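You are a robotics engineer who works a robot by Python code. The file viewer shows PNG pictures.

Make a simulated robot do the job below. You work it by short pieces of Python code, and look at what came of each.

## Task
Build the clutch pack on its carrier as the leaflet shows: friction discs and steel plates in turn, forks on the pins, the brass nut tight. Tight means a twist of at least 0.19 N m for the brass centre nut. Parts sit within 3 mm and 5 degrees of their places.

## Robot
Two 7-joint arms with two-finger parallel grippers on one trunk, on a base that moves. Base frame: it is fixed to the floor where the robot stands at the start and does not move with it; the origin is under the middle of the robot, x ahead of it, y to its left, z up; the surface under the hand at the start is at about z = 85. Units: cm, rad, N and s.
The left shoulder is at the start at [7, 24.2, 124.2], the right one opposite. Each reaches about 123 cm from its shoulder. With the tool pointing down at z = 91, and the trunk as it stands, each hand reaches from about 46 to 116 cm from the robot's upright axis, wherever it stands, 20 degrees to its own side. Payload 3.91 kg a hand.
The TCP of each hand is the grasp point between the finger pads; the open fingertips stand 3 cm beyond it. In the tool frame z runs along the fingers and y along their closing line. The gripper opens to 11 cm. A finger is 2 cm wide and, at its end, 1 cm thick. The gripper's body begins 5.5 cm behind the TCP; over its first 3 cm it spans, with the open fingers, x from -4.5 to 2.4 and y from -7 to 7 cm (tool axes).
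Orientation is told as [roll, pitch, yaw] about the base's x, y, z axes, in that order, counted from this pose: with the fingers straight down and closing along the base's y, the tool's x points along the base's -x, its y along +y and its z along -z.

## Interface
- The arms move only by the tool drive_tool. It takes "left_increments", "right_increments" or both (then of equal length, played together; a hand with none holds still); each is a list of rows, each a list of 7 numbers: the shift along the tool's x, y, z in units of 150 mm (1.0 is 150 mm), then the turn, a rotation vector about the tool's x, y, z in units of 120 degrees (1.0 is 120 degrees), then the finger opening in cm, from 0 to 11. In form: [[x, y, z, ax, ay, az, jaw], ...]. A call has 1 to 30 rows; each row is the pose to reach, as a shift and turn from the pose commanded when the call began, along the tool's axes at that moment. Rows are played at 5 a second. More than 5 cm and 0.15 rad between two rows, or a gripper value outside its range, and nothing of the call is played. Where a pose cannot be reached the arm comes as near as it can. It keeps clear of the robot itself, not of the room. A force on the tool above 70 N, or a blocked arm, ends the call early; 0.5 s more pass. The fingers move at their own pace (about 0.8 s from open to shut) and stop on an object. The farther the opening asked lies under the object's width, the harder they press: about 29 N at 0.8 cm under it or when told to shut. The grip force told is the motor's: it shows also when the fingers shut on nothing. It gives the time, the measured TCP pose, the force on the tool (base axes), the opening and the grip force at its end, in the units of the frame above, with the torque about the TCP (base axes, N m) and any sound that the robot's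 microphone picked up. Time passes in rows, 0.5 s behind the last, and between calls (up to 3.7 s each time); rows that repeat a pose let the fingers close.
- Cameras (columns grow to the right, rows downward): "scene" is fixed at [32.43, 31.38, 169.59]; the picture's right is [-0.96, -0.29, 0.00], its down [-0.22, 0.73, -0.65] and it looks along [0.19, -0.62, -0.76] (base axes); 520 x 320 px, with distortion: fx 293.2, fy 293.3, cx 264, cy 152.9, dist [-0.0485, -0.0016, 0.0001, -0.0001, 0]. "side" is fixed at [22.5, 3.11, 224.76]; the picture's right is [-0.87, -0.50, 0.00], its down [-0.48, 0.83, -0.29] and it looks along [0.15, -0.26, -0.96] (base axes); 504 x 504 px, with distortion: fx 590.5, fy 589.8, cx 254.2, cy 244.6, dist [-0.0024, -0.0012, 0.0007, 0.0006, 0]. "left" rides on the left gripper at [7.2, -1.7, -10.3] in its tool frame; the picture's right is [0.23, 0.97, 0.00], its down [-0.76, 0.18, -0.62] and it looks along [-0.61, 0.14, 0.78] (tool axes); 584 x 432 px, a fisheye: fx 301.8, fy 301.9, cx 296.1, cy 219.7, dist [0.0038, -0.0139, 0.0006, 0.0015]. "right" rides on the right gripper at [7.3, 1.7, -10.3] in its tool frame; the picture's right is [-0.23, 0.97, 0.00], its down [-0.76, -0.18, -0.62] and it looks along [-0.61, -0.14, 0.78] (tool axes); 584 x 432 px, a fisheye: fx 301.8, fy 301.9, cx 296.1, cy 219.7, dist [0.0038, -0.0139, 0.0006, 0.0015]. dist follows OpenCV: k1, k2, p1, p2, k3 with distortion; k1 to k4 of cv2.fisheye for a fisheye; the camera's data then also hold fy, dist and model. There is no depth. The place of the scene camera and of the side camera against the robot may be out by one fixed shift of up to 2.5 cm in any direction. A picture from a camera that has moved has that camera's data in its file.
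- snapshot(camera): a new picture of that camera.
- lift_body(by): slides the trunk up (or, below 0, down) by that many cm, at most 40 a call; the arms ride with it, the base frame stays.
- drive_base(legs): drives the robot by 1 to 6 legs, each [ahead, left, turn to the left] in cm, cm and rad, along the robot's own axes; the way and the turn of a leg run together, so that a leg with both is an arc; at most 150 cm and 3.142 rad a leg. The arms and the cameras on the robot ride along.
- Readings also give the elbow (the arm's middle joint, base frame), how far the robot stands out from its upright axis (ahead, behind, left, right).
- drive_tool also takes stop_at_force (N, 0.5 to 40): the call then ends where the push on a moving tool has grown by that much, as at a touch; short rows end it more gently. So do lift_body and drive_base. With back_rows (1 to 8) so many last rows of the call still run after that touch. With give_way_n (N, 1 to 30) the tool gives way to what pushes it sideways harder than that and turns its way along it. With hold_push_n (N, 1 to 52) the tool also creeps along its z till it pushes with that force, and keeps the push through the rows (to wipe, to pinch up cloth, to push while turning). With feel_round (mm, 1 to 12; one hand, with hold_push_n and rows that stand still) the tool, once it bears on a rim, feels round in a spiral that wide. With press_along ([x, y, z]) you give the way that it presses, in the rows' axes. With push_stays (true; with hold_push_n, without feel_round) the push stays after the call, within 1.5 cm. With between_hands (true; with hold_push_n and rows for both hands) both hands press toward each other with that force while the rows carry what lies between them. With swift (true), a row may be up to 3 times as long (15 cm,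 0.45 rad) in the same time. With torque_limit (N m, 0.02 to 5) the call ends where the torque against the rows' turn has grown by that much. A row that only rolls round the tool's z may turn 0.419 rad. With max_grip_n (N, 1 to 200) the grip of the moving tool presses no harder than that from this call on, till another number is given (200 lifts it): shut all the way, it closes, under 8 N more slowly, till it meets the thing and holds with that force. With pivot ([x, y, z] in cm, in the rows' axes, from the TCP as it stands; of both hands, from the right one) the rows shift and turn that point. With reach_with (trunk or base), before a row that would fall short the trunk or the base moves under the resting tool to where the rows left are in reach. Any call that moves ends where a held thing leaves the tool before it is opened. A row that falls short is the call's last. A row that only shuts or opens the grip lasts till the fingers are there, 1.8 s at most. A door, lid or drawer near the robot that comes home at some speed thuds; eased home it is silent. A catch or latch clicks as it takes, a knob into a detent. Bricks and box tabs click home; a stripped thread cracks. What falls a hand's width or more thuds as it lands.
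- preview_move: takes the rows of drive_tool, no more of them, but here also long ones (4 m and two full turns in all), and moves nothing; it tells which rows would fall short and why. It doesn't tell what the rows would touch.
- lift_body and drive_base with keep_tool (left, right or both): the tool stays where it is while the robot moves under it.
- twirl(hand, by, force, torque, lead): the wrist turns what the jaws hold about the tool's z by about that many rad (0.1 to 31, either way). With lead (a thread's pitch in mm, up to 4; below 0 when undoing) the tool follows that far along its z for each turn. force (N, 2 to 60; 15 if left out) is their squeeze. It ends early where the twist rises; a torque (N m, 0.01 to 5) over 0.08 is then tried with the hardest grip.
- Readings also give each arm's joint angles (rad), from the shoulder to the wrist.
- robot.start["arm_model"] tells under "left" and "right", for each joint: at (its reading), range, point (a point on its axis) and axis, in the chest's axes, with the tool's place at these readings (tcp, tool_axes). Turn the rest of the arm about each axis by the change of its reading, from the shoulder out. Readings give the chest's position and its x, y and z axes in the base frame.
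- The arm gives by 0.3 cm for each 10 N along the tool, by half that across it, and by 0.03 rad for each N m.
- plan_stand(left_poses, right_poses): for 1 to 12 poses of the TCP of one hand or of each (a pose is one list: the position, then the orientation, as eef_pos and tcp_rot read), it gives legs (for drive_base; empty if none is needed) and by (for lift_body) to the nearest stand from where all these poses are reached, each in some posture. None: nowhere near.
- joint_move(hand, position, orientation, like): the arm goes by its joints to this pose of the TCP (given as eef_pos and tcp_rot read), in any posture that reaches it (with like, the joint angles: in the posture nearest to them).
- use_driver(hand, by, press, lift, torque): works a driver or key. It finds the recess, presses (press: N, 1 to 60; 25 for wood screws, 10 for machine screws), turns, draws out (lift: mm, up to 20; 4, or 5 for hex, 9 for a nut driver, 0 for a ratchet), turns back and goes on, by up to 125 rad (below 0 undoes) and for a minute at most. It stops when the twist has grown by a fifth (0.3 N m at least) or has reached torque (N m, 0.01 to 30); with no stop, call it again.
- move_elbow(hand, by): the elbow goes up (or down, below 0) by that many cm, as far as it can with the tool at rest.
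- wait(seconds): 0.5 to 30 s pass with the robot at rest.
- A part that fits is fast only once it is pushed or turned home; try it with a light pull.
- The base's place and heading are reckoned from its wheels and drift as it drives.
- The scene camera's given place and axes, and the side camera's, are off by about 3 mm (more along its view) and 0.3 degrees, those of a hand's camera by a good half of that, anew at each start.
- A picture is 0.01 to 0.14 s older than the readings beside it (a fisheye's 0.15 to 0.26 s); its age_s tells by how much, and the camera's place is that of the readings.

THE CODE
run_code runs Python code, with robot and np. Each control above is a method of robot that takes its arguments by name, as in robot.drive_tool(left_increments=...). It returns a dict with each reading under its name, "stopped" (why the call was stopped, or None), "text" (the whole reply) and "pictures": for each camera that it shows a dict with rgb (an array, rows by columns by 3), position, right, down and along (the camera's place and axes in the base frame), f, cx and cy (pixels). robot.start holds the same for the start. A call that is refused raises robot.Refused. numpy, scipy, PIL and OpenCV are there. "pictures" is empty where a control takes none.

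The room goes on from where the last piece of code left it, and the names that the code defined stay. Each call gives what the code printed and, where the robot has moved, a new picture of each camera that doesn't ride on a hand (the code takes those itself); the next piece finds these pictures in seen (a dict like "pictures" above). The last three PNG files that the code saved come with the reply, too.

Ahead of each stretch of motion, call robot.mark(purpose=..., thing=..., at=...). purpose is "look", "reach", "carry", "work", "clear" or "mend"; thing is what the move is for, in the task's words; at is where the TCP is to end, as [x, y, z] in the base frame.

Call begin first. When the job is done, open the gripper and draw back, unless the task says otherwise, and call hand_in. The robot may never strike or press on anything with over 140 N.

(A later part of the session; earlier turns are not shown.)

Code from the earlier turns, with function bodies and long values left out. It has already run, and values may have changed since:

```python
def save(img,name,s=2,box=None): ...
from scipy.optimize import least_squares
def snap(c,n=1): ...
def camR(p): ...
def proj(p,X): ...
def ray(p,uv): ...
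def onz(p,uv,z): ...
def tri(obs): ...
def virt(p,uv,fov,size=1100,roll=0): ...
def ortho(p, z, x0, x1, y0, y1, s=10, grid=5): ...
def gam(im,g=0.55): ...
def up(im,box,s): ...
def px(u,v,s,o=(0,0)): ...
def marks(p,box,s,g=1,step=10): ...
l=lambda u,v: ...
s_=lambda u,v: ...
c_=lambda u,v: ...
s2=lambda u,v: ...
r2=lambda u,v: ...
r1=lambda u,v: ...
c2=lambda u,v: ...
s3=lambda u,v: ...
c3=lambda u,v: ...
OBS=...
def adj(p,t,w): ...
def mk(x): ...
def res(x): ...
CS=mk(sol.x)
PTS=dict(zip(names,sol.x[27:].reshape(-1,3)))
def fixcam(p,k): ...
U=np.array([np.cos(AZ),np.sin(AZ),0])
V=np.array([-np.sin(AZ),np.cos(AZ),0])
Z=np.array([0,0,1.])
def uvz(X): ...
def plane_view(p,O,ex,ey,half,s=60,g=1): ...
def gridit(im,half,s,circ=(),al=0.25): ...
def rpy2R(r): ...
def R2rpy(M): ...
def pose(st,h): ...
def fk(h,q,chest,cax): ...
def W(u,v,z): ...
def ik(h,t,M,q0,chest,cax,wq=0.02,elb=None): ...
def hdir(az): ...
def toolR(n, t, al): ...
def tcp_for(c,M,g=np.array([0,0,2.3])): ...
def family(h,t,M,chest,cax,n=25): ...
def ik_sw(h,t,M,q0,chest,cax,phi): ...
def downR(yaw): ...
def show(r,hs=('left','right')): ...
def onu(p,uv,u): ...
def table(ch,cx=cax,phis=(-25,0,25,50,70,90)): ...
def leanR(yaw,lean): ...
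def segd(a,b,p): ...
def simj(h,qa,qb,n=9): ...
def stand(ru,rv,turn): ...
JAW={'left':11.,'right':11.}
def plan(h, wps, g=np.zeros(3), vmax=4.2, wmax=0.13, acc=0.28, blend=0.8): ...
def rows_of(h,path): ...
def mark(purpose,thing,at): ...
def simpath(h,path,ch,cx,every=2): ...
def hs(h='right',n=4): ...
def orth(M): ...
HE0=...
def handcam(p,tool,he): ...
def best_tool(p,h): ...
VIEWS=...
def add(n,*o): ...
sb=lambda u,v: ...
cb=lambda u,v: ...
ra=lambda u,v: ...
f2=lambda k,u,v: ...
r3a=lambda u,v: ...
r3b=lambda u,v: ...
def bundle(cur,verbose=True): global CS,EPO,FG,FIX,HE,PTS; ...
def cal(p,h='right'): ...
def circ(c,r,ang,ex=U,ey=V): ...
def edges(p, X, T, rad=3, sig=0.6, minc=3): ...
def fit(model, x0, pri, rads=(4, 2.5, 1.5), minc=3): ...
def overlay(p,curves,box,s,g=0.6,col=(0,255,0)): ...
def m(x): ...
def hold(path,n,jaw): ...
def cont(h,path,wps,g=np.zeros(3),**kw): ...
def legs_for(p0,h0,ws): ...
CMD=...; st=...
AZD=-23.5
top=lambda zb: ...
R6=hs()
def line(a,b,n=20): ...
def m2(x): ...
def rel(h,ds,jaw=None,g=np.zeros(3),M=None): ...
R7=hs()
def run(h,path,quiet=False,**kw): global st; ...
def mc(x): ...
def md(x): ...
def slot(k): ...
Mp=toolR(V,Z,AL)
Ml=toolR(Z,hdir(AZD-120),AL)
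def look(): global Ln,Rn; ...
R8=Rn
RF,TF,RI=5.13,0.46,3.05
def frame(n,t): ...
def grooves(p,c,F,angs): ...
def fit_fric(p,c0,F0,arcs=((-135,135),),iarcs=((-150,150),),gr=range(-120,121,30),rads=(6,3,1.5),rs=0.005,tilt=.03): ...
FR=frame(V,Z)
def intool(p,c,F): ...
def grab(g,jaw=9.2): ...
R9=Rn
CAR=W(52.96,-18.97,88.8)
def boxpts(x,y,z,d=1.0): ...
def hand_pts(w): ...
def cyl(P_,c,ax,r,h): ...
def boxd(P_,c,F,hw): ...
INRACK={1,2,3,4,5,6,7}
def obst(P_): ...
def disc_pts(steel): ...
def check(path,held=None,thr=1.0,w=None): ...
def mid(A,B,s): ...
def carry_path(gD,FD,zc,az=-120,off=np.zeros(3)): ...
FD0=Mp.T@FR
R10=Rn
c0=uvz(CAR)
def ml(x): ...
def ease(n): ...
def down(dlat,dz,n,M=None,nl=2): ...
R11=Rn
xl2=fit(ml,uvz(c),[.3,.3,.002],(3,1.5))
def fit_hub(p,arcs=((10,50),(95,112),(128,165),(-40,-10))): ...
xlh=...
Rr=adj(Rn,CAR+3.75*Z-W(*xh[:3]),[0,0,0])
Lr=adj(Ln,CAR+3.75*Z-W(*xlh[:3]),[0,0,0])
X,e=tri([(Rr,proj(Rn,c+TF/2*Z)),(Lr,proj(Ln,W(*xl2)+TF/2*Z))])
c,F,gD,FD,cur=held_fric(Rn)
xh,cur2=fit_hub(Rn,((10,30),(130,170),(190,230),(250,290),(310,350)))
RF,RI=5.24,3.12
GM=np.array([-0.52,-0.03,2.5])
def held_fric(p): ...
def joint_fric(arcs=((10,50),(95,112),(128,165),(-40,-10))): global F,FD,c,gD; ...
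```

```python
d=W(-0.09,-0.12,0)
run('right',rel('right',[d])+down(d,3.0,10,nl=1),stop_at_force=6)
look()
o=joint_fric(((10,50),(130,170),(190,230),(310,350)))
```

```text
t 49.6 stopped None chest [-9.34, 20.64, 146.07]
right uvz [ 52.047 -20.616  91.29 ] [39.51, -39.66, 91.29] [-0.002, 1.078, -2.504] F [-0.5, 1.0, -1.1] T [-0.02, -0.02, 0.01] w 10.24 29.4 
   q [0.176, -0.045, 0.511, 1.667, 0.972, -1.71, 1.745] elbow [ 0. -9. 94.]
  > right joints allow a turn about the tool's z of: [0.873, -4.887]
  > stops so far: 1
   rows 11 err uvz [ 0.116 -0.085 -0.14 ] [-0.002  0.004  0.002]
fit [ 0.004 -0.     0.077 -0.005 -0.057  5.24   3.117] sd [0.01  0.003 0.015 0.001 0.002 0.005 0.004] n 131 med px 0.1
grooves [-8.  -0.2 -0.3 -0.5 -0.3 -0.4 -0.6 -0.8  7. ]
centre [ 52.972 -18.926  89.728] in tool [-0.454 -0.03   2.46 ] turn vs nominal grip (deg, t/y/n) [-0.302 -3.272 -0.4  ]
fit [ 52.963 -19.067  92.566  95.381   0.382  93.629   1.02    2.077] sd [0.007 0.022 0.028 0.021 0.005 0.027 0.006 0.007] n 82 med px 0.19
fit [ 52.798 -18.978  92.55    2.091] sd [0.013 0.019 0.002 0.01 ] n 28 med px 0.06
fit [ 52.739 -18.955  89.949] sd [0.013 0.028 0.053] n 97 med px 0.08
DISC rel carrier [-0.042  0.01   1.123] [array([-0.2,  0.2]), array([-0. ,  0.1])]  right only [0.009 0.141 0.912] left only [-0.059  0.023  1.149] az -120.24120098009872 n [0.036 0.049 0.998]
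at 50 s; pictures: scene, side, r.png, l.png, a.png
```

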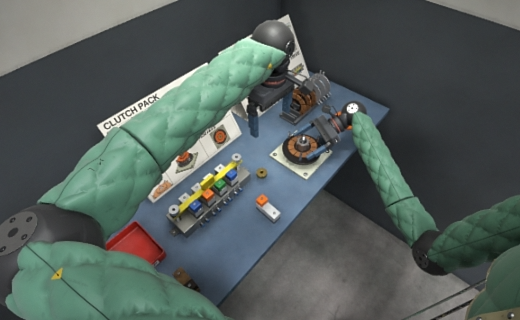

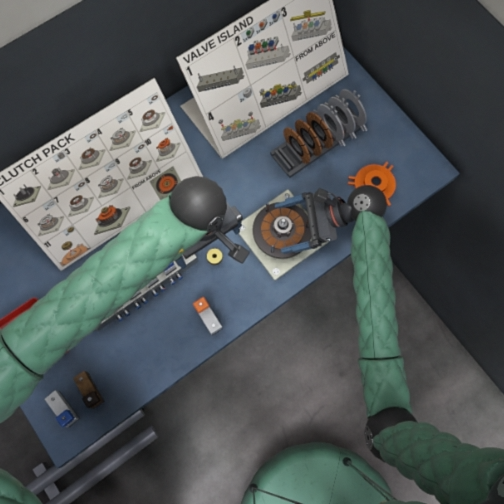

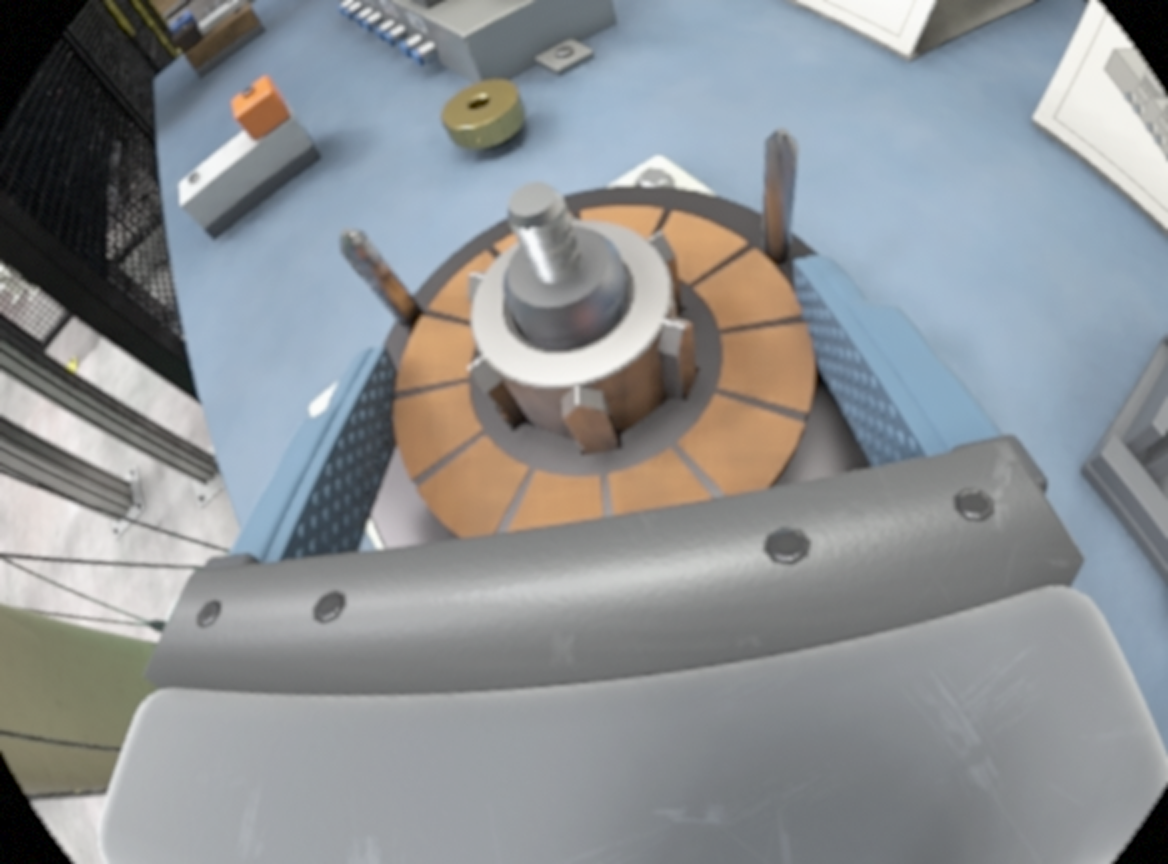

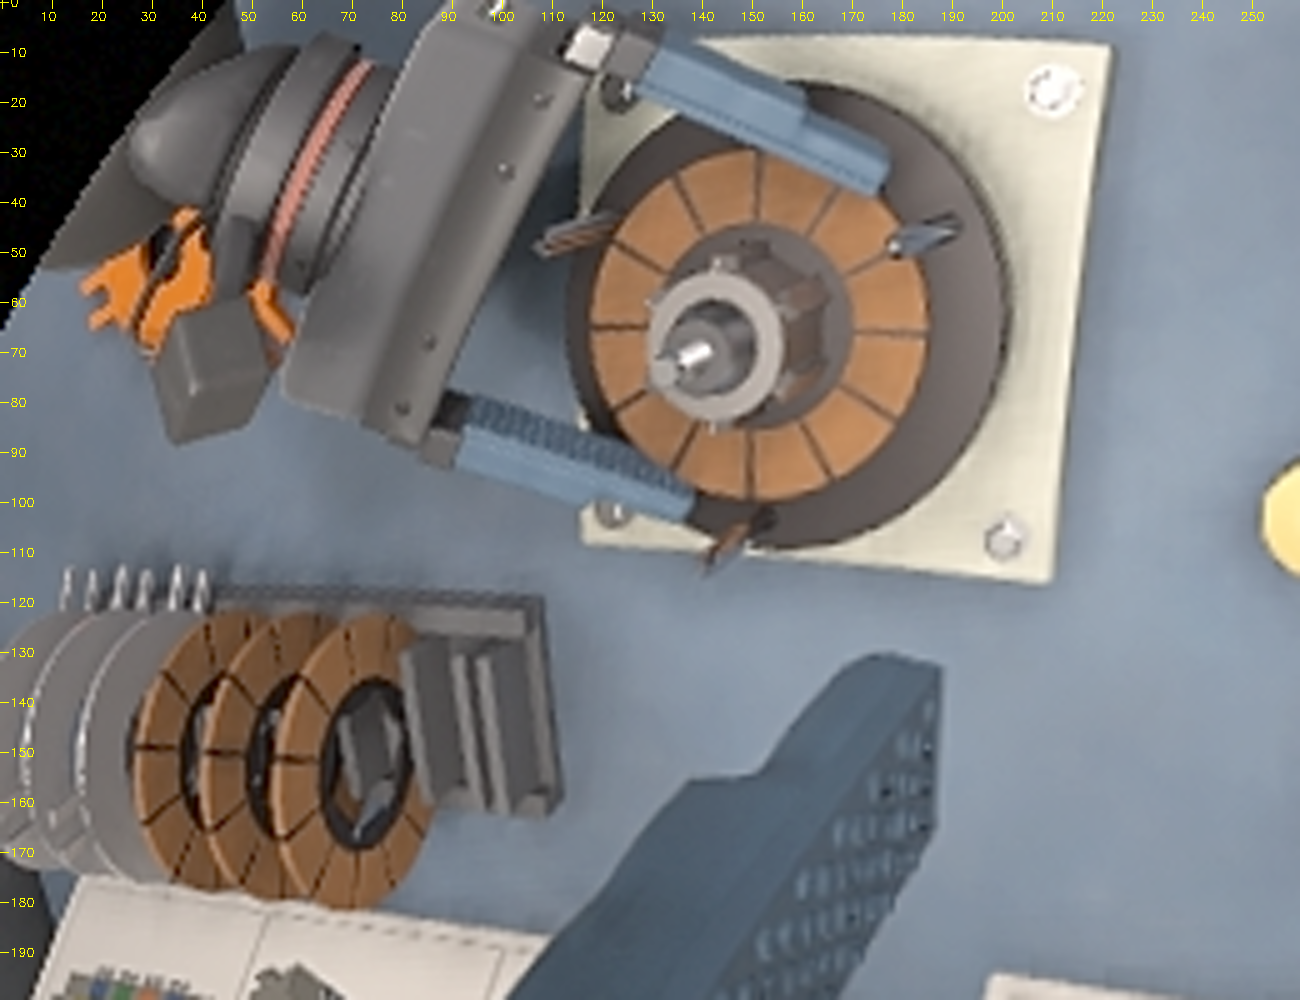

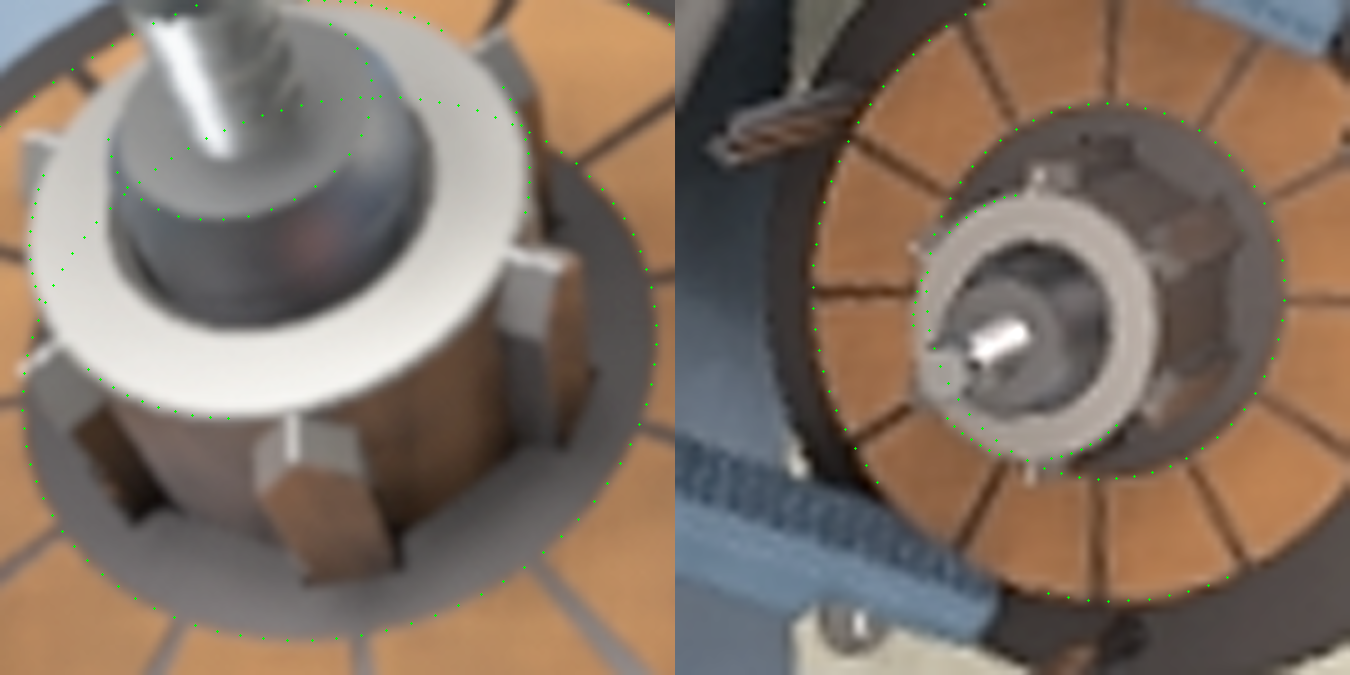

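```python
R13=Rn; LAYREF=CMD['right'][0].copy(); print(uvz(LAYREF))
def raw(p): return handcam(p,p['tool'],HE0['right'])
for k,p in dict(R6=R6,R7=R7,R8=raw(R8),R9=raw(R9),R10=raw(R10),R11=raw(R11),R13=raw(R13)).items(): VIEWS[k]=(p,'right',2)
new={'R6':dict(corner3=(268,175),corner2=(874,175),brass=(1017,20),lc2=(939,371)),
'R7':dict(corner3=(227,236),corner2=(913,232),brass=(1082,64),lc2=(962,425),stud=(596,459)),
'R8':dict(corner=(349,166)),'R9':dict(corner=(305,190)),
'R10':dict(brass=(521,202),o=(310,175),lc2=(892,152),stud=(604,390),mc2=(508,133)),
'R11':dict(brass=(498,152),o=(275,132),lc2=(904,104),stud=(571,314),mc2=(484,85)),
'R13':dict(brass=(480,101),o=(247,90),lc2=(914,56),stud=(534,201),corner2=(659,153))}
for k,d in new.items():
    for n,uv in d.items(): add(n,f2(k,*uv))
HEold=dict(HE); L5old=CS['L5']
bundle(2,False)
for n in ('corner','corner2','corner3','stud','brass','o','lc2','p5A','p5B'): print(n,uvz(PTS[n]).round(2),[(k,float(np.linalg.norm(proj(CS[k],PTS[n])-uv).round(1))) for k,uv in OBS[n]])
t,M=R13['tool']; hp=hand_pts(10.25)
def wire(x,y,z):
    P_=boxpts(x,y,z,0.3); return P_[sum((np.isclose(P_[:,i],b[0])|np.isclose(P_[:,i],b[1])).astype(int) for i,b in enumerate((x,y,z)))>=2]
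cam=wire((-1.8,1.8),(-1.8,1.8),(-3.5,0.1))@HE['right'][1]+HE['right'][0]
save(overlay(Ln,[X@M.T+t for X in (cam,wire((-4.5,2.4),(-7,7),(-8.5,-5.5)),wire((-1,1),(5.2,6.2),(-1,3)),wire((-1,1),(-6.2,-5.2),(-1,3)))],(10,0,210,130),7),'a.png',1)
```

```text
[ 51.931 -20.531  91.43 ]
cost 96.51820171800128 he [[ 0.042  0.031 -0.04  -0.001 -0.001 -0.001]
 [-0.377  0.018  0.295  0.002 -0.001  0.   ]] sd [0.034 0.021 0.051 0.001 0.001 0.001] fing [-0.037  0.059 -0.033] epochs [[-0.039  0.176  0.   ]
 [-0.173  0.255  0.003]] 
views [[-0.009 -0.004 -0.019 -0.    -0.     0.   ]
 [ 0.006  0.007  0.029  0.     0.    -0.   ]
 [ 0.04  -0.031 -0.027  0.    -0.    -0.   ]
 [-0.024  0.027  0.004  0.     0.     0.001]
 [-0.025 -0.074 -0.039 -0.    -0.    -0.001]
 [ 0.006  0.083  0.001 -0.     0.     0.001]
 [-0.017  0.057  0.058  0.    -0.    -0.   ]
 [ 0.017 -0.088 -0.104  0.001 -0.    -0.001]
 [ 0.095  0.001  0.111 -0.    -0.001 -0.   ]
 [-0.016  0.065  0.047 -0.     0.    -0.   ]
 [-0.011 -0.014  0.014 -0.     0.     0.   ]
 [ 0.02  -0.072  0.006 -0.    -0.     0.   ]
 [-0.036 -0.014 -0.04   0.     0.001  0.001]
 [-0.085 -0.043 -0.15  -0.     0.     0.   ]
 [ 0.044  0.112  0.081 -0.    -0.    -0.   ]] 
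fres [[-0.7, -0.1], [0.4, 0.2], [0.2, -0.1], [-0.8, -0.9], [-0.0, 0.0], [0.3, 0.2], [-0.2, 0.2], [0.4, -0.0]]
corner [ 61.44 -27.48  86.04] [('R', 0.2), ('S', 0.2), ('C', 0.7), ('R2', 0.3), ('R1', 0.3), ('L5', 0.4), ('R8', 0.1), ('R9', 0.2)]
corner2 [ 61.43 -10.53  85.96] [('S', 0.4), ('C', 0.5), ('R2', 0.2), ('R1', 0.1), ('L5', 0.5), ('R6', 0.5), ('R7', 0.1), ('R13', 0.9)]
corner3 [ 44.51 -27.5   85.89] [('S', 0.3), ('C', 0.4), ('L5', 0.2), ('R5', 0.2), ('R6', 0.0), ('R7', 0.3)]
stud [ 53.02 -19.01  95.39] [('S', 0.3), ('R2', 0.4), ('R1', 0.2), ('L5', 0.7), ('R7', 0.3), ('R10', 0.4), ('R11', 0.1), ('R13', 0.2)]
brass [57.81 -2.26 87.09] [('S', 0.1), ('C', 0.2), ('R2', 0.7), ('R1', 0.7), ('R3', 0.6), ('L5', 0.2), ('R5', 0.5), ('R6', 0.2), ('R7', 0.2), ('R10', 0.3), ('R11', 0.3), ('R13', 0.2)]
o [49.28  7.41 90.72] [('S', 0.0), ('C', 0.2), ('R3', 0.0), ('R2', 0.7), ('L5', 0.3), ('R10', 0.5), ('R11', 0.2), ('R13', 0.3)]
lc2 [ 77.04 -12.29  85.32] [('S', 0.2), ('L1', 0.6), ('L', 0.2), ('R2', 0.2), ('R1', 0.8), ('R3', 0.4), ('L5', 0.4), ('R6', 0.5), ('R7', 0.1), ('R10', 0.3), ('R11', 0.2), ('R13', 0.4)]
p5A [ 68.6  -45.54  97.84] [('R', 0.0), ('S', 0.1)]
p5B [ 67.08 -45.54  97.84] [('R', 0.1), ('S', 0.1)]
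at 50 s; pictures: a.png
```

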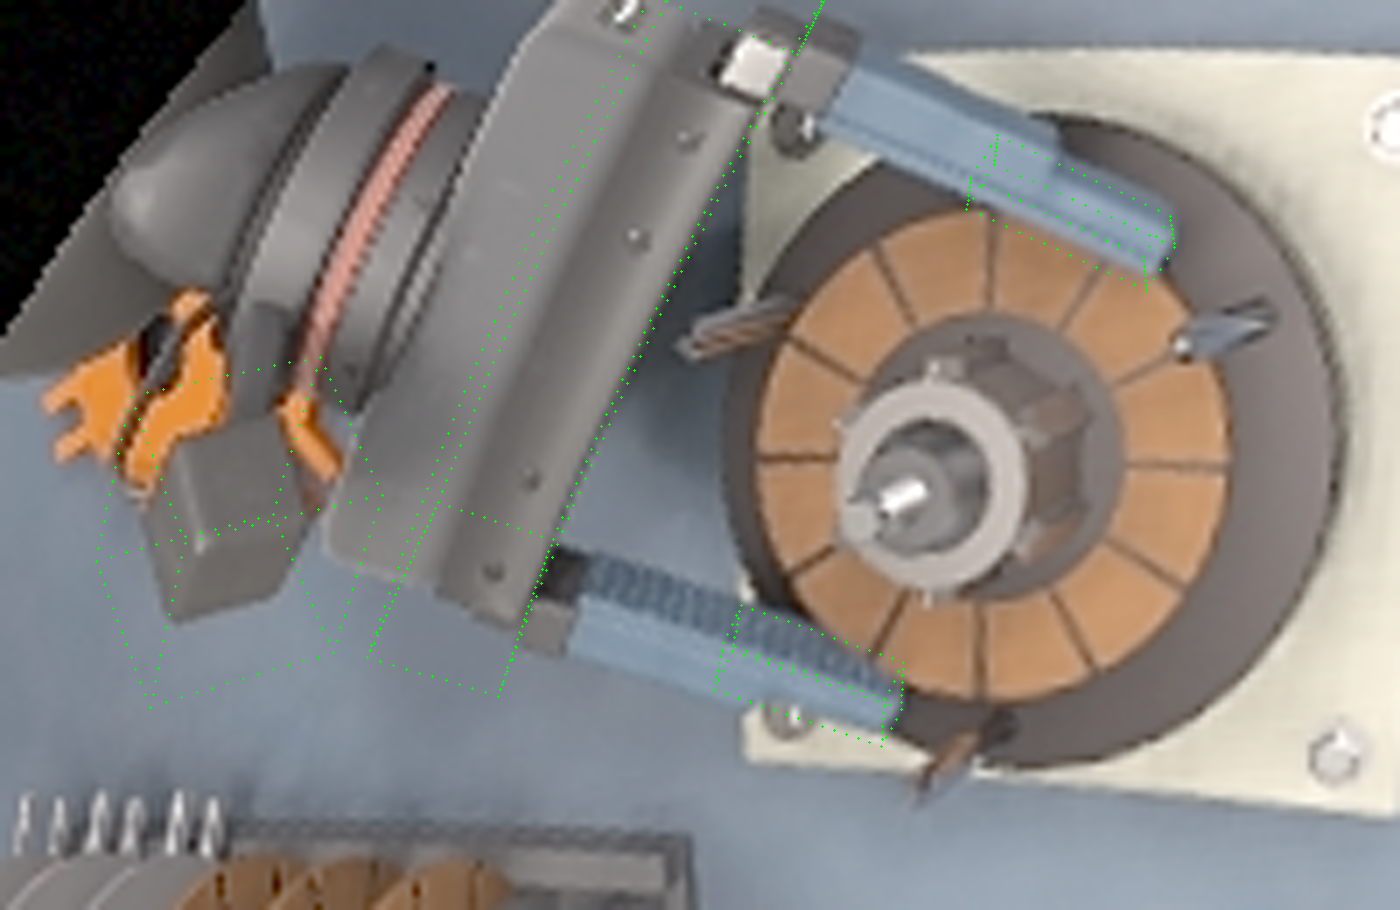

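```python
CAR=W(52.98,-19.01,88.7); c0=uvz(CAR)
def slot(k): return W(67.86,-31.2-3.59*(k-1),90.85)
G=np.array([-0.42,0,2.35]); GM=G.copy(); STACK=0.46
BP=W(-0.05,0.03,0.2)   # what the arm lacks at the rack
def back_path(k,pre=3.0):
    t0,M0=CMD['right']; g0=t0+M0@G; p=slot(k)+BP-pre*Mp[:,2]; tdir=hdir(AZD-120)
    path=rel('right',[np.zeros(3)]*2,jaw=11)
    up_=g0*[1,1,0]+(CAR[2]+6.5)*Z+1.5*tdir; hi=slot(k)-9.3*Mp[:,2]
    return cont('right',path,[(g0+1.5*Z,M0,11,0.4),(up_,M0,11,0.7),(0.5*(up_+hi)*[1,1,0]+101*Z-1.0*U,mid(M0,Mp,0.55),11),(hi,Mp,11),(p,Mp,11,0.5)],G,blend=0.55)
path=back_path(5); check(path); print(robot.preview_move(right_increments=rows_of('right',path))['text'])
hp=hand_pts(11); t=tcp_for(slot(5),Mp,G)
for k,P_ in hp.items(): print(k,{o:round(d.min(),1) for o,d in obst(P_@Mp.T+t).items() if d.min()<2})
```

```text
0 [ 52.9 -18.9  90. ] 93.8 {'fing-flange': 0.4, 'fing-stack': 0.3, 'body-pins': 0.7}
1 [ 52.9 -18.9  90. ] 93.8 {'fing-flange': 0.4, 'fing-stack': 0.3, 'body-pins': 0.7}
2 [ 52.9 -18.9  90.2] 93.8 {'fing-flange': 0.6, 'fing-stack': 0.3, 'body-pins': 0.8}
3 [ 52.8 -19.   90.9] 93.8 {'fing-stack': 0.6}
4 [ 52.7 -19.3  92.4] 93.8 {}
5 [ 52.4 -20.1  94.5] 92.8 {}
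6 [ 52.9 -21.4  95.8] 87.7 {}
7 [ 53.9 -22.9  96.7] 80.7 {}
8 [ 54.8 -24.4  97.5] 73.4 {}
9 [ 55.8 -25.8  98.3] 66.2 {}
10 [ 56.8 -27.3  99.1] 59.0 {}
11 [ 57.7 -28.8  99.9] 51.7 {}
12 [ 58.7 -30.3 100.6] 44.5 {}
13 [ 60.  -31.9 100.7] 37.3 {}
14 [ 61.5 -33.7 100.4] 30.1 {}
15 [ 63.1 -35.5 100.1] 22.8 {}
16 [ 64.6 -37.3  99.8] 15.6 {}
17 [ 66.1 -39.1  99.4] 8.4 {}
18 [ 67.4 -40.8  98.9] 2.3 {}
19 [ 67.8 -42.   97.5] 0.1 {}
20 [ 67.8 -42.9  95.9] 0.0 {}
21 [ 67.8 -43.6  94.7] 0.0 {}
22 [ 67.8 -44.   93.9] 0.0 {}
23 [ 67.8 -44.1  93.7] 0.0 {}
every row is in reach
fing {'d4': np.float64(1.0), 'd5': np.float64(0.4)}
body {'d3': np.float64(0.9), 'd4': np.float64(1.5), 'd5': np.float64(1.7)}
cam {}
at 50 s; pictures: scene, side
```

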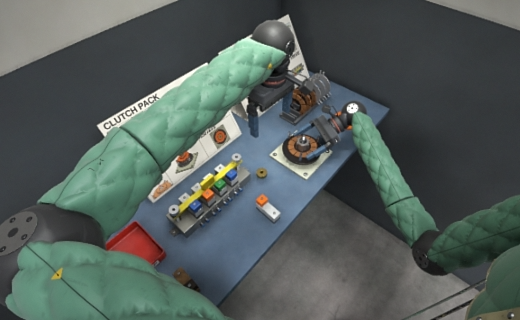

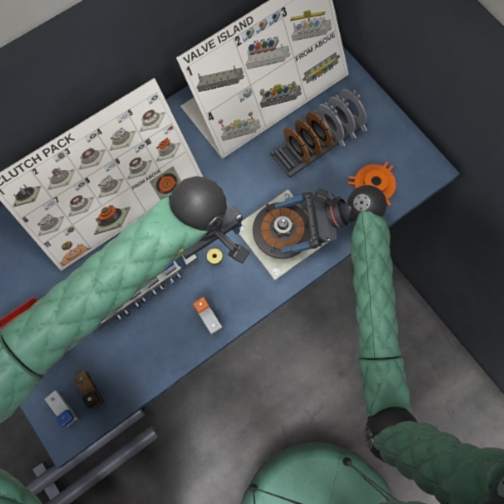

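```python
def release(thing):
    mark('clear',thing,CMD['right'][0]); run('right',rel('right',[np.zeros(3)],jaw=11),quiet=True); print('opened to',st['right_width'],st['stopped'])
    assert st['right_width']>10.8
release('first friction disc')
mark('reach','first steel plate',tcp_for(slot(5),Mp,G))
run('right',back_path(5)[2:])
look(); R14=Rn
save(np.hstack([marks(Rn,(195,75,405,275),4,0.7),gridit(plane_view(Rn,slot(5)+.16*V,-FR[:,1],Z,8,50,0.7),8,50,(2.65,5.24))]),'a.png',1)
```

```text
opened to 10.98 None
t 54.8 stopped None chest [-9.14, 20.29, 145.94]
right uvz [ 67.866 -42.602  95.45 ] [45.25, -66.13, 95.45] [-0.002, -0.483, -1.976] F [0.4, 0.4, -0.2] T [-0.02, 0.03, -0.02] w 10.98 0.1 
   q [0.654, 0.611, -0.524, 1.251, 0.29, -1.714, 1.688] elbow [ 17. -40. 112.]
  > right joints allow a turn about the tool's z of: [2.094, -5.061]
  > stops so far: 1
   rows 22 err uvz [ 0.056  0.046 -0.127] [ 0.006 -0.001  0.004]
at 55 s; pictures: scene, side, r.png, l.png, a.png
```

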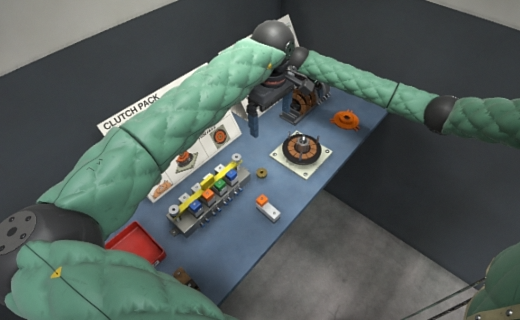

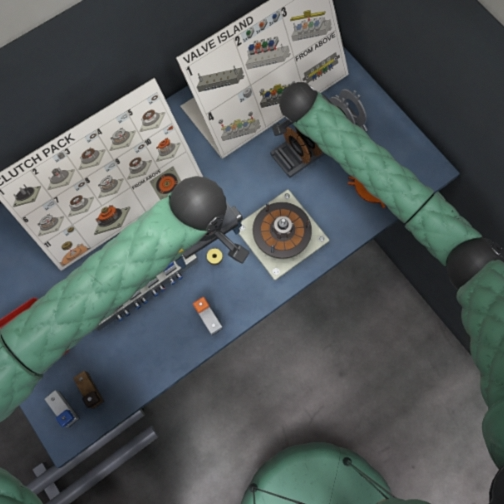

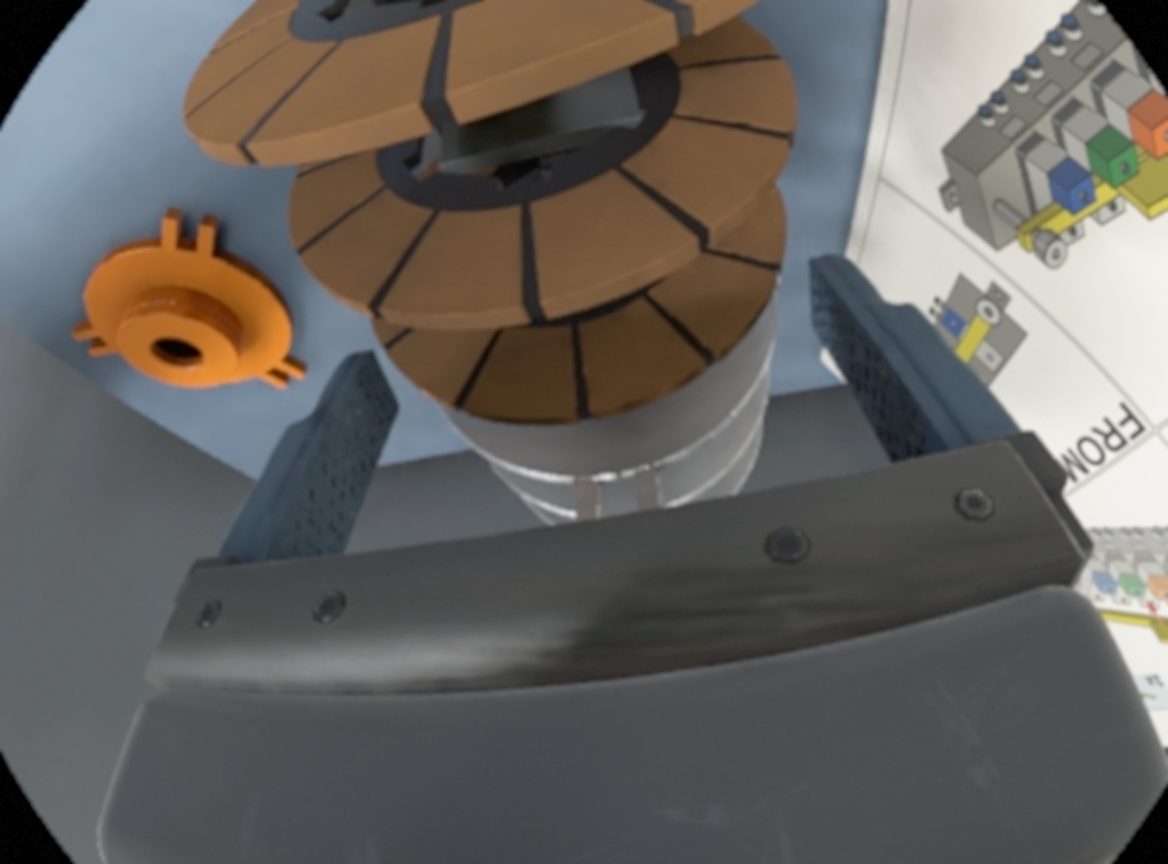

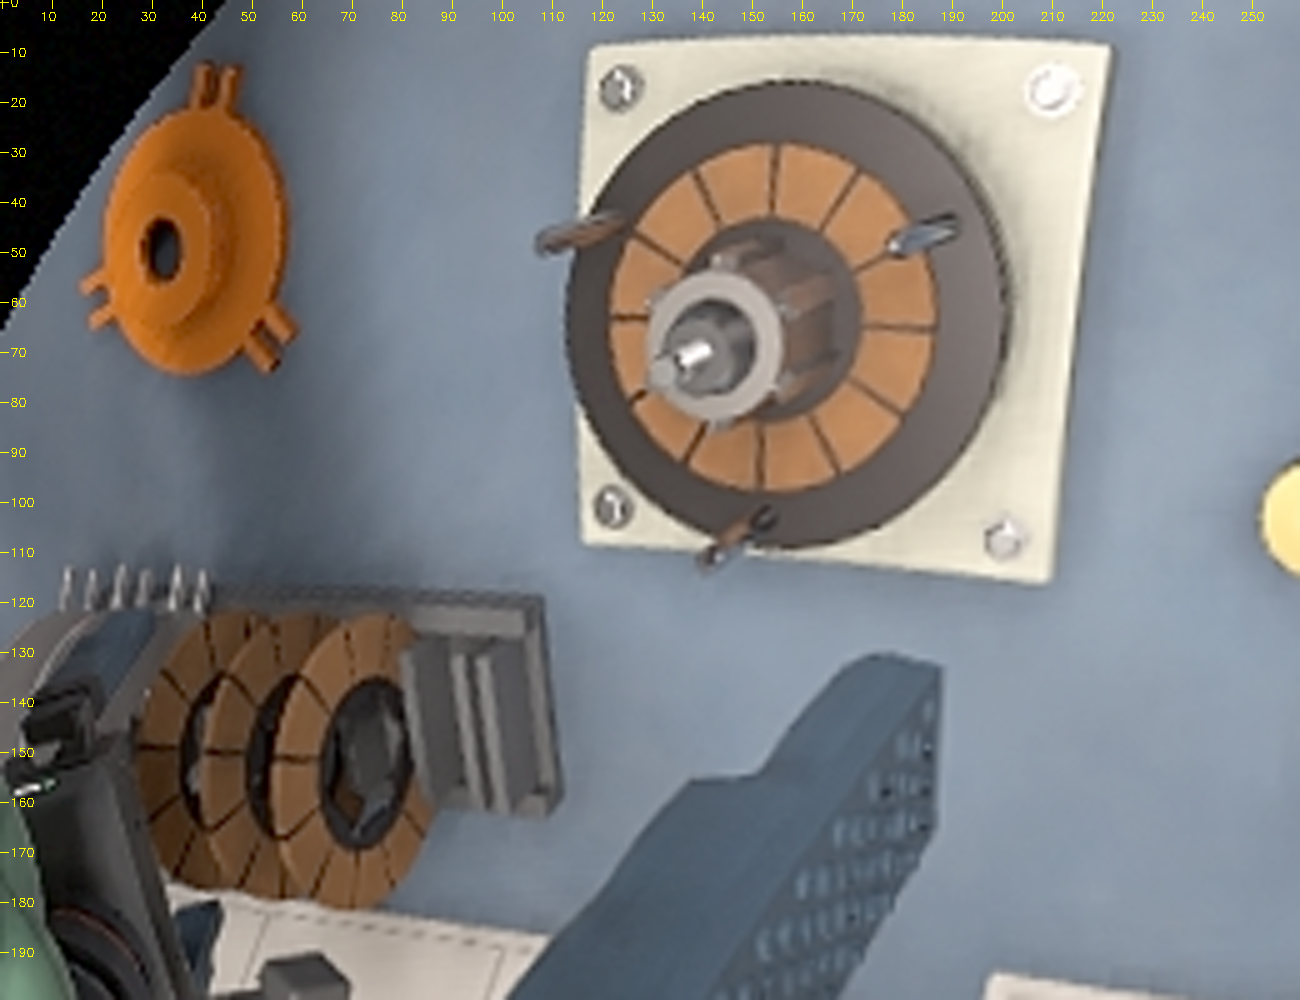

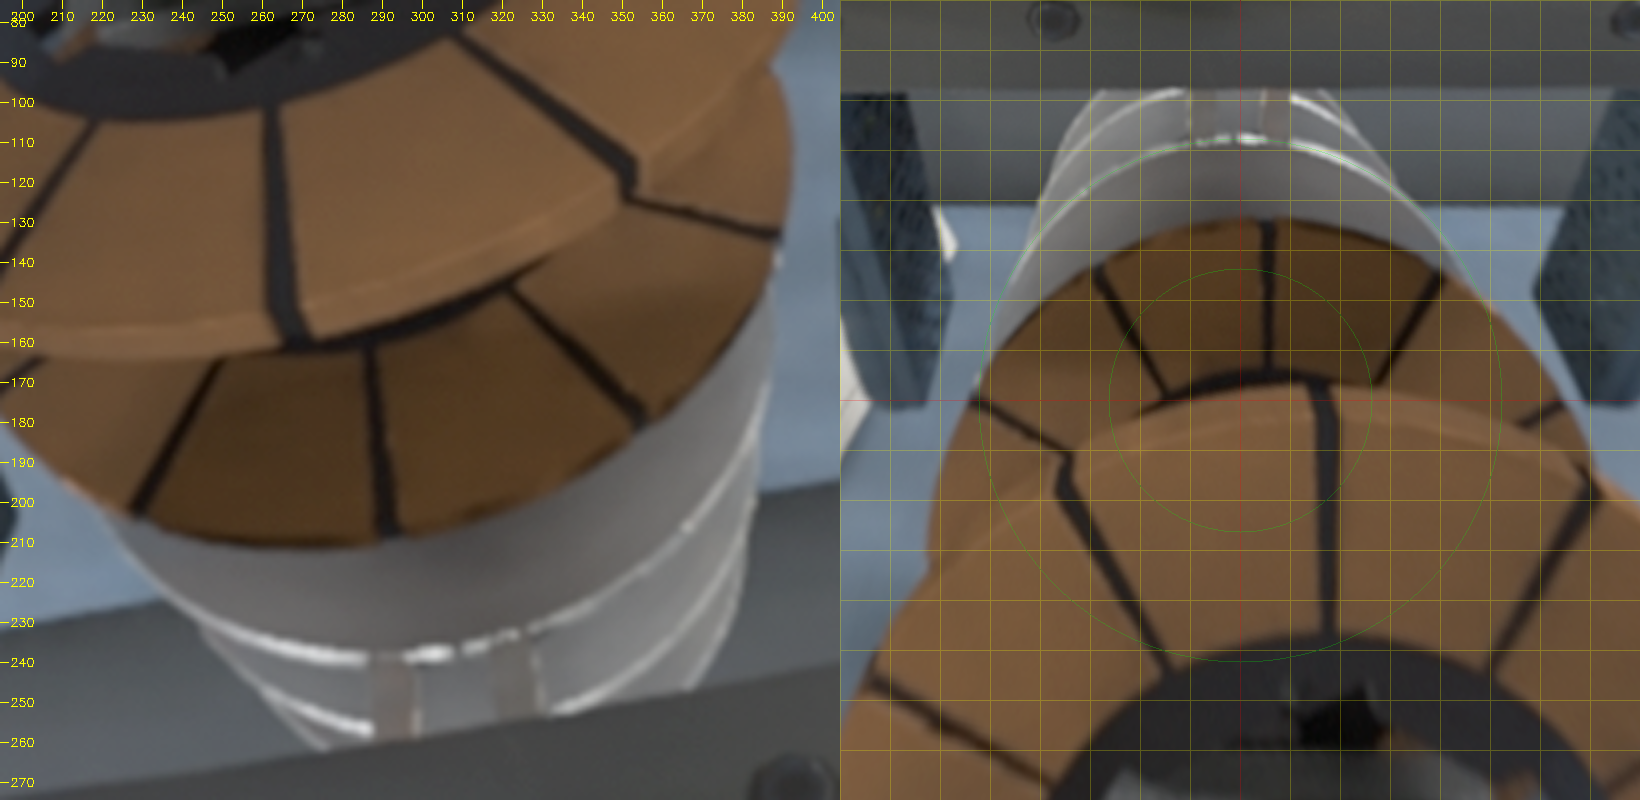

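```python
def fit_rack(p,ks,rs=.005):
    def m(x):
        o=[]
        for k,r,s,a,b in ks:
            cc=slot(k)+W(*x[:3])+s*TF/2*V
            o.append((p,circ(cc,x[3]*r,np.arange(a,b,3),FR[:,0],FR[:,1])))
        return o
    x=fit(m,[0,0,0,RF],[.3,.3,.3,rs],(5,3,1.5)); save(overlay(p,[X for _,X in m(x)],(80,0,420,275),3),'a.png',1); return W(*x[:3])
ks=[(4,1,1,-55,90),(3,1,-1,-30,25),(3,RI/RF,1,-80,90),(3,1,1,60,110),(2,1,-1,-30,30),(2,1,1,-30,30)]
o1=fit_rack(Rn,ks,.2); o1=fit_rack(Rn,ks)
t,M=Rn['tool']; g=M.T@(slot(5)+o1-t); print(g)
def stack_top(r=RF,z0=0.5):
    xf=fit(lambda x:[(Ln,circ(W(*x[:3]),x[3],np.r_[a:b:3])) for a,b in ((10,30),(200,232),(255,345))],[c0[0],c0[1],88.7,7.16],[.3,.3,.002,.01],(3,1.5))
    xs=fit(lambda x:[(Ln,circ(W(*x[:3]),x[3],np.r_[a:b:3])) for a,b in ((5,25),(205,232),(250,280),(320,355))],[xf[0],xf[1],88.7+z0,r],[.04,.04,.5,.02],(3,1.5))
    print('top of stack above flange',xs[2]-xf[2],xs[:2]-xf[:2])
stack_top()
```

```text
fit [0.145 0.16  0.742 4.791] sd [0.003 0.008 0.013 0.007] n 147 med px 0.21
fit [ 0.001 -0.392 -0.14   5.235] sd [0.002 0.005 0.008 0.004] n 145 med px 0.21
[-0.68  -0.033  5.729]
fit [ 52.865 -19.086  88.7     7.172] sd [0.013 0.016 0.002 0.009] n 48 med px 0.09
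fit [ 52.802 -19.115  89.066   5.238] sd [0.018 0.035 0.074 0.016] n 38 med px 0.07
top of stack above flange 0.3658241933943174 [-0.063 -0.029]
at 55 s; pictures: a.png
```

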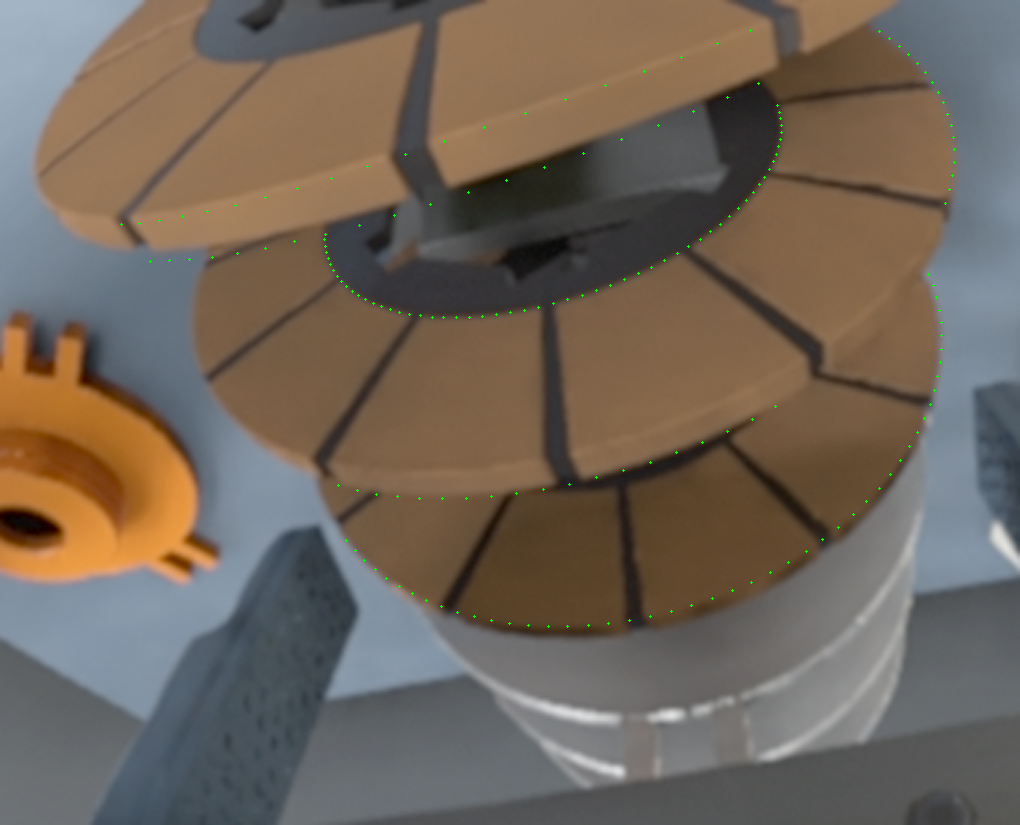

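```python
q=lambda u,v: px(u,v,3,(80,0))
pts=[(2,1,1,0,q(412,150)),(2,1,-1,0,q(428,192)),(2,1,1,-30,q(122,216)),(2,1,-1,-30,q(141,246)),(2,1,-1,30,q(791,60)),(2,RI/RF,1,0,q(433,14)),(2,RI/RF,1,-30,q(272,59)),
(3,1,-1,0,q(570,485)),(3,1,1,-30,q(321,463)),(3,1,1,30,q(818,352)),(3,1,1,-60,q(208,379)),(3,1,1,60,q(947,205)),(3,RI/RF,1,0,q(548,306)),(3,RI/RF,1,30,q(690,249)),(3,RI/RF,1,-30,q(416,316)),(3,RI/RF,1,60,q(773,175)),(3,1,1,90,q(932,86)),(3,RI/RF,1,90,q(777,101)),
(4,1,1,0,q(633,626)),(4,1,1,30,q(829,543)),(4,1,1,-30,q(447,611)),(4,1,1,60,q(931,401)),(4,RI/RF,1,0,q(622,483)),(4,RI/RF,1,30,q(725,437))]
sg=np.sign((proj(Rn,circ(slot(4),RF,30,FR[:,0],FR[:,1]))-proj(Rn,circ(slot(4),RF,-30,FR[:,0],FR[:,1])))[0])
def f(x,free):
    r=[proj(Rn,circ(slot(4)+W(*x[:3])+(x[3]*(4-k)+s*x[4]/2)*V,RF*rr,sg*a,FR[:,0],FR[:,1]))-uv for k,rr,s,a,uv in pts]
    return np.r_[np.ravel(r),(x[3]-3.59)/free]
for free in (1,1e-4):
    s=least_squares(f,[0,0,0,3.59,TF],args=(free,)); print(s.x,np.abs(s.fun).mean(), M.T@(slot(4)+W(*s.x[:3])-s.x[3]*V-t))
```

```text
[ 0.025 -0.439 -0.142  3.651  0.392] 0.7588461290661517 [-0.775 -0.01   5.781]
[ 0.032 -0.314 -0.105  3.59   0.361] 0.8953569991806749 [-0.627 -0.002  5.662]
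at 55 s; pictures: none, as the robot has not moved
```

```python
grab(np.array([-0.62,0.0,5.5]))
def carry_steel(zc,off):
    t0,M0=CMD['right']; c=t0+M0@G; j=JAW['right']; e=CAR+off
    p2=c+9.2*Z-9*U
    return plan('right',[(c+4.2*Z,M0,j,0.35),(p2,mid(M0,Ml,0.03),j),(0.5*(p2+e)*[1,1,0]+100.3*Z-1.5*U,mid(M0,Ml,0.55),j),(e+8.6*Z,Ml,j),(e+zc*Z,Ml,j,0.3)],G,blend=0.55)
INRACK.discard(5)
OFFL=(LAYREF+Ml@G-CAR)*[1,1,0]; print(uvz(OFFL))
path=carry_steel(5.4,OFFL); check(path,disc_pts(True),1.5); print(robot.preview_move(right_increments=rows_of('right',path))['text'])
look()
```

```text
t 56.4 stopped None chest [-9.16, 20.29, 145.94]
right uvz [ 67.917 -44.423  92.74 ] [44.57, -67.82, 92.74] [-0.003, -0.483, -1.976] F [-0.2, -0.2, -0.4] T [-0.01, -0.02, 0.02] w 10.29 29.5 
   q [0.646, 0.606, -0.52, 1.197, 0.283, -1.656, 1.674] elbow [ 17. -40. 112.]
  > left_mean force: [0.02, -0.25, -0.01]
  > right_mean force: [-0.13, -0.15, 0.06]
  > right joints allow a turn about the tool's z of: [1.92, -5.061]
  > stops so far: 1
   rows 6 err uvz [ 0.107 -0.12  -0.149] [0.006 0.    0.004]
[-0.11   0.105  0.   ]
0 [ 67.8 -45.8  91.2] 0.0 {'fing-d4': 1.0, 'body-d3': 1.2, 'held-rack': -1.7, 'held-table': -0.0}
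1 [ 67.8 -45.8  91.8] 0.0 {'fing-d4': 1.1, 'held-rack': -1.7, 'held-table': 0.4}
2 [ 67.8 -45.8  92.8] 0.0 {'fing-d4': 1.4, 'held-rack': -1.2, 'held-table': 1.2}
3 [ 67.7 -45.8  94.2] 0.0 {'held-rack': -0.0}
4 [ 66.4 -45.8  95.8] 0.4 {'held-rack': 1.5}
5 [ 63.2 -45.8  97.8] 1.5 {}
6 [ 59.9 -45.5  99.5] 3.4 {}
7 [ 58.3 -44.1 100.2] 8.8 {}
8 [ 57.6 -42.1 100.2] 16.0 {}
9 [ 56.9 -40.1 100.2] 23.3 {}
10 [ 56.3 -38.1 100.3] 30.7 {}
11 [ 55.6 -36.1 100.3] 38.0 {}
12 [ 54.9 -34.1 100.3] 45.4 {}
13 [ 54.4 -31.9 100.1] 52.7 {}
14 [ 54.  -29.7  99.7] 60.0 {}
15 [ 53.8 -27.3  99.2] 67.4 {}
16 [ 53.5 -25.   98.7] 74.7 {}
17 [ 53.3 -22.7  98.1] 82.0 {'held-shaft': 1.4}
18 [ 53.  -20.4  97.6] 89.1 {}
19 [ 52.9 -19.1  96.8] 93.3 {}
20 [ 52.9 -18.9  95.6] 93.8 {}
21 [ 52.9 -18.9  94.8] 93.8 {}
22 [ 52.9 -18.9  94.3] 93.8 {'held-shaft': 1.4, 'held-pins': 1.1}
23 [ 52.9 -18.9  94.1] 93.8 {'held-shaft': 1.4, 'held-pins': 0.9}
every row is in reach
at 56 s; pictures: scene, side, r.png, l.png
```

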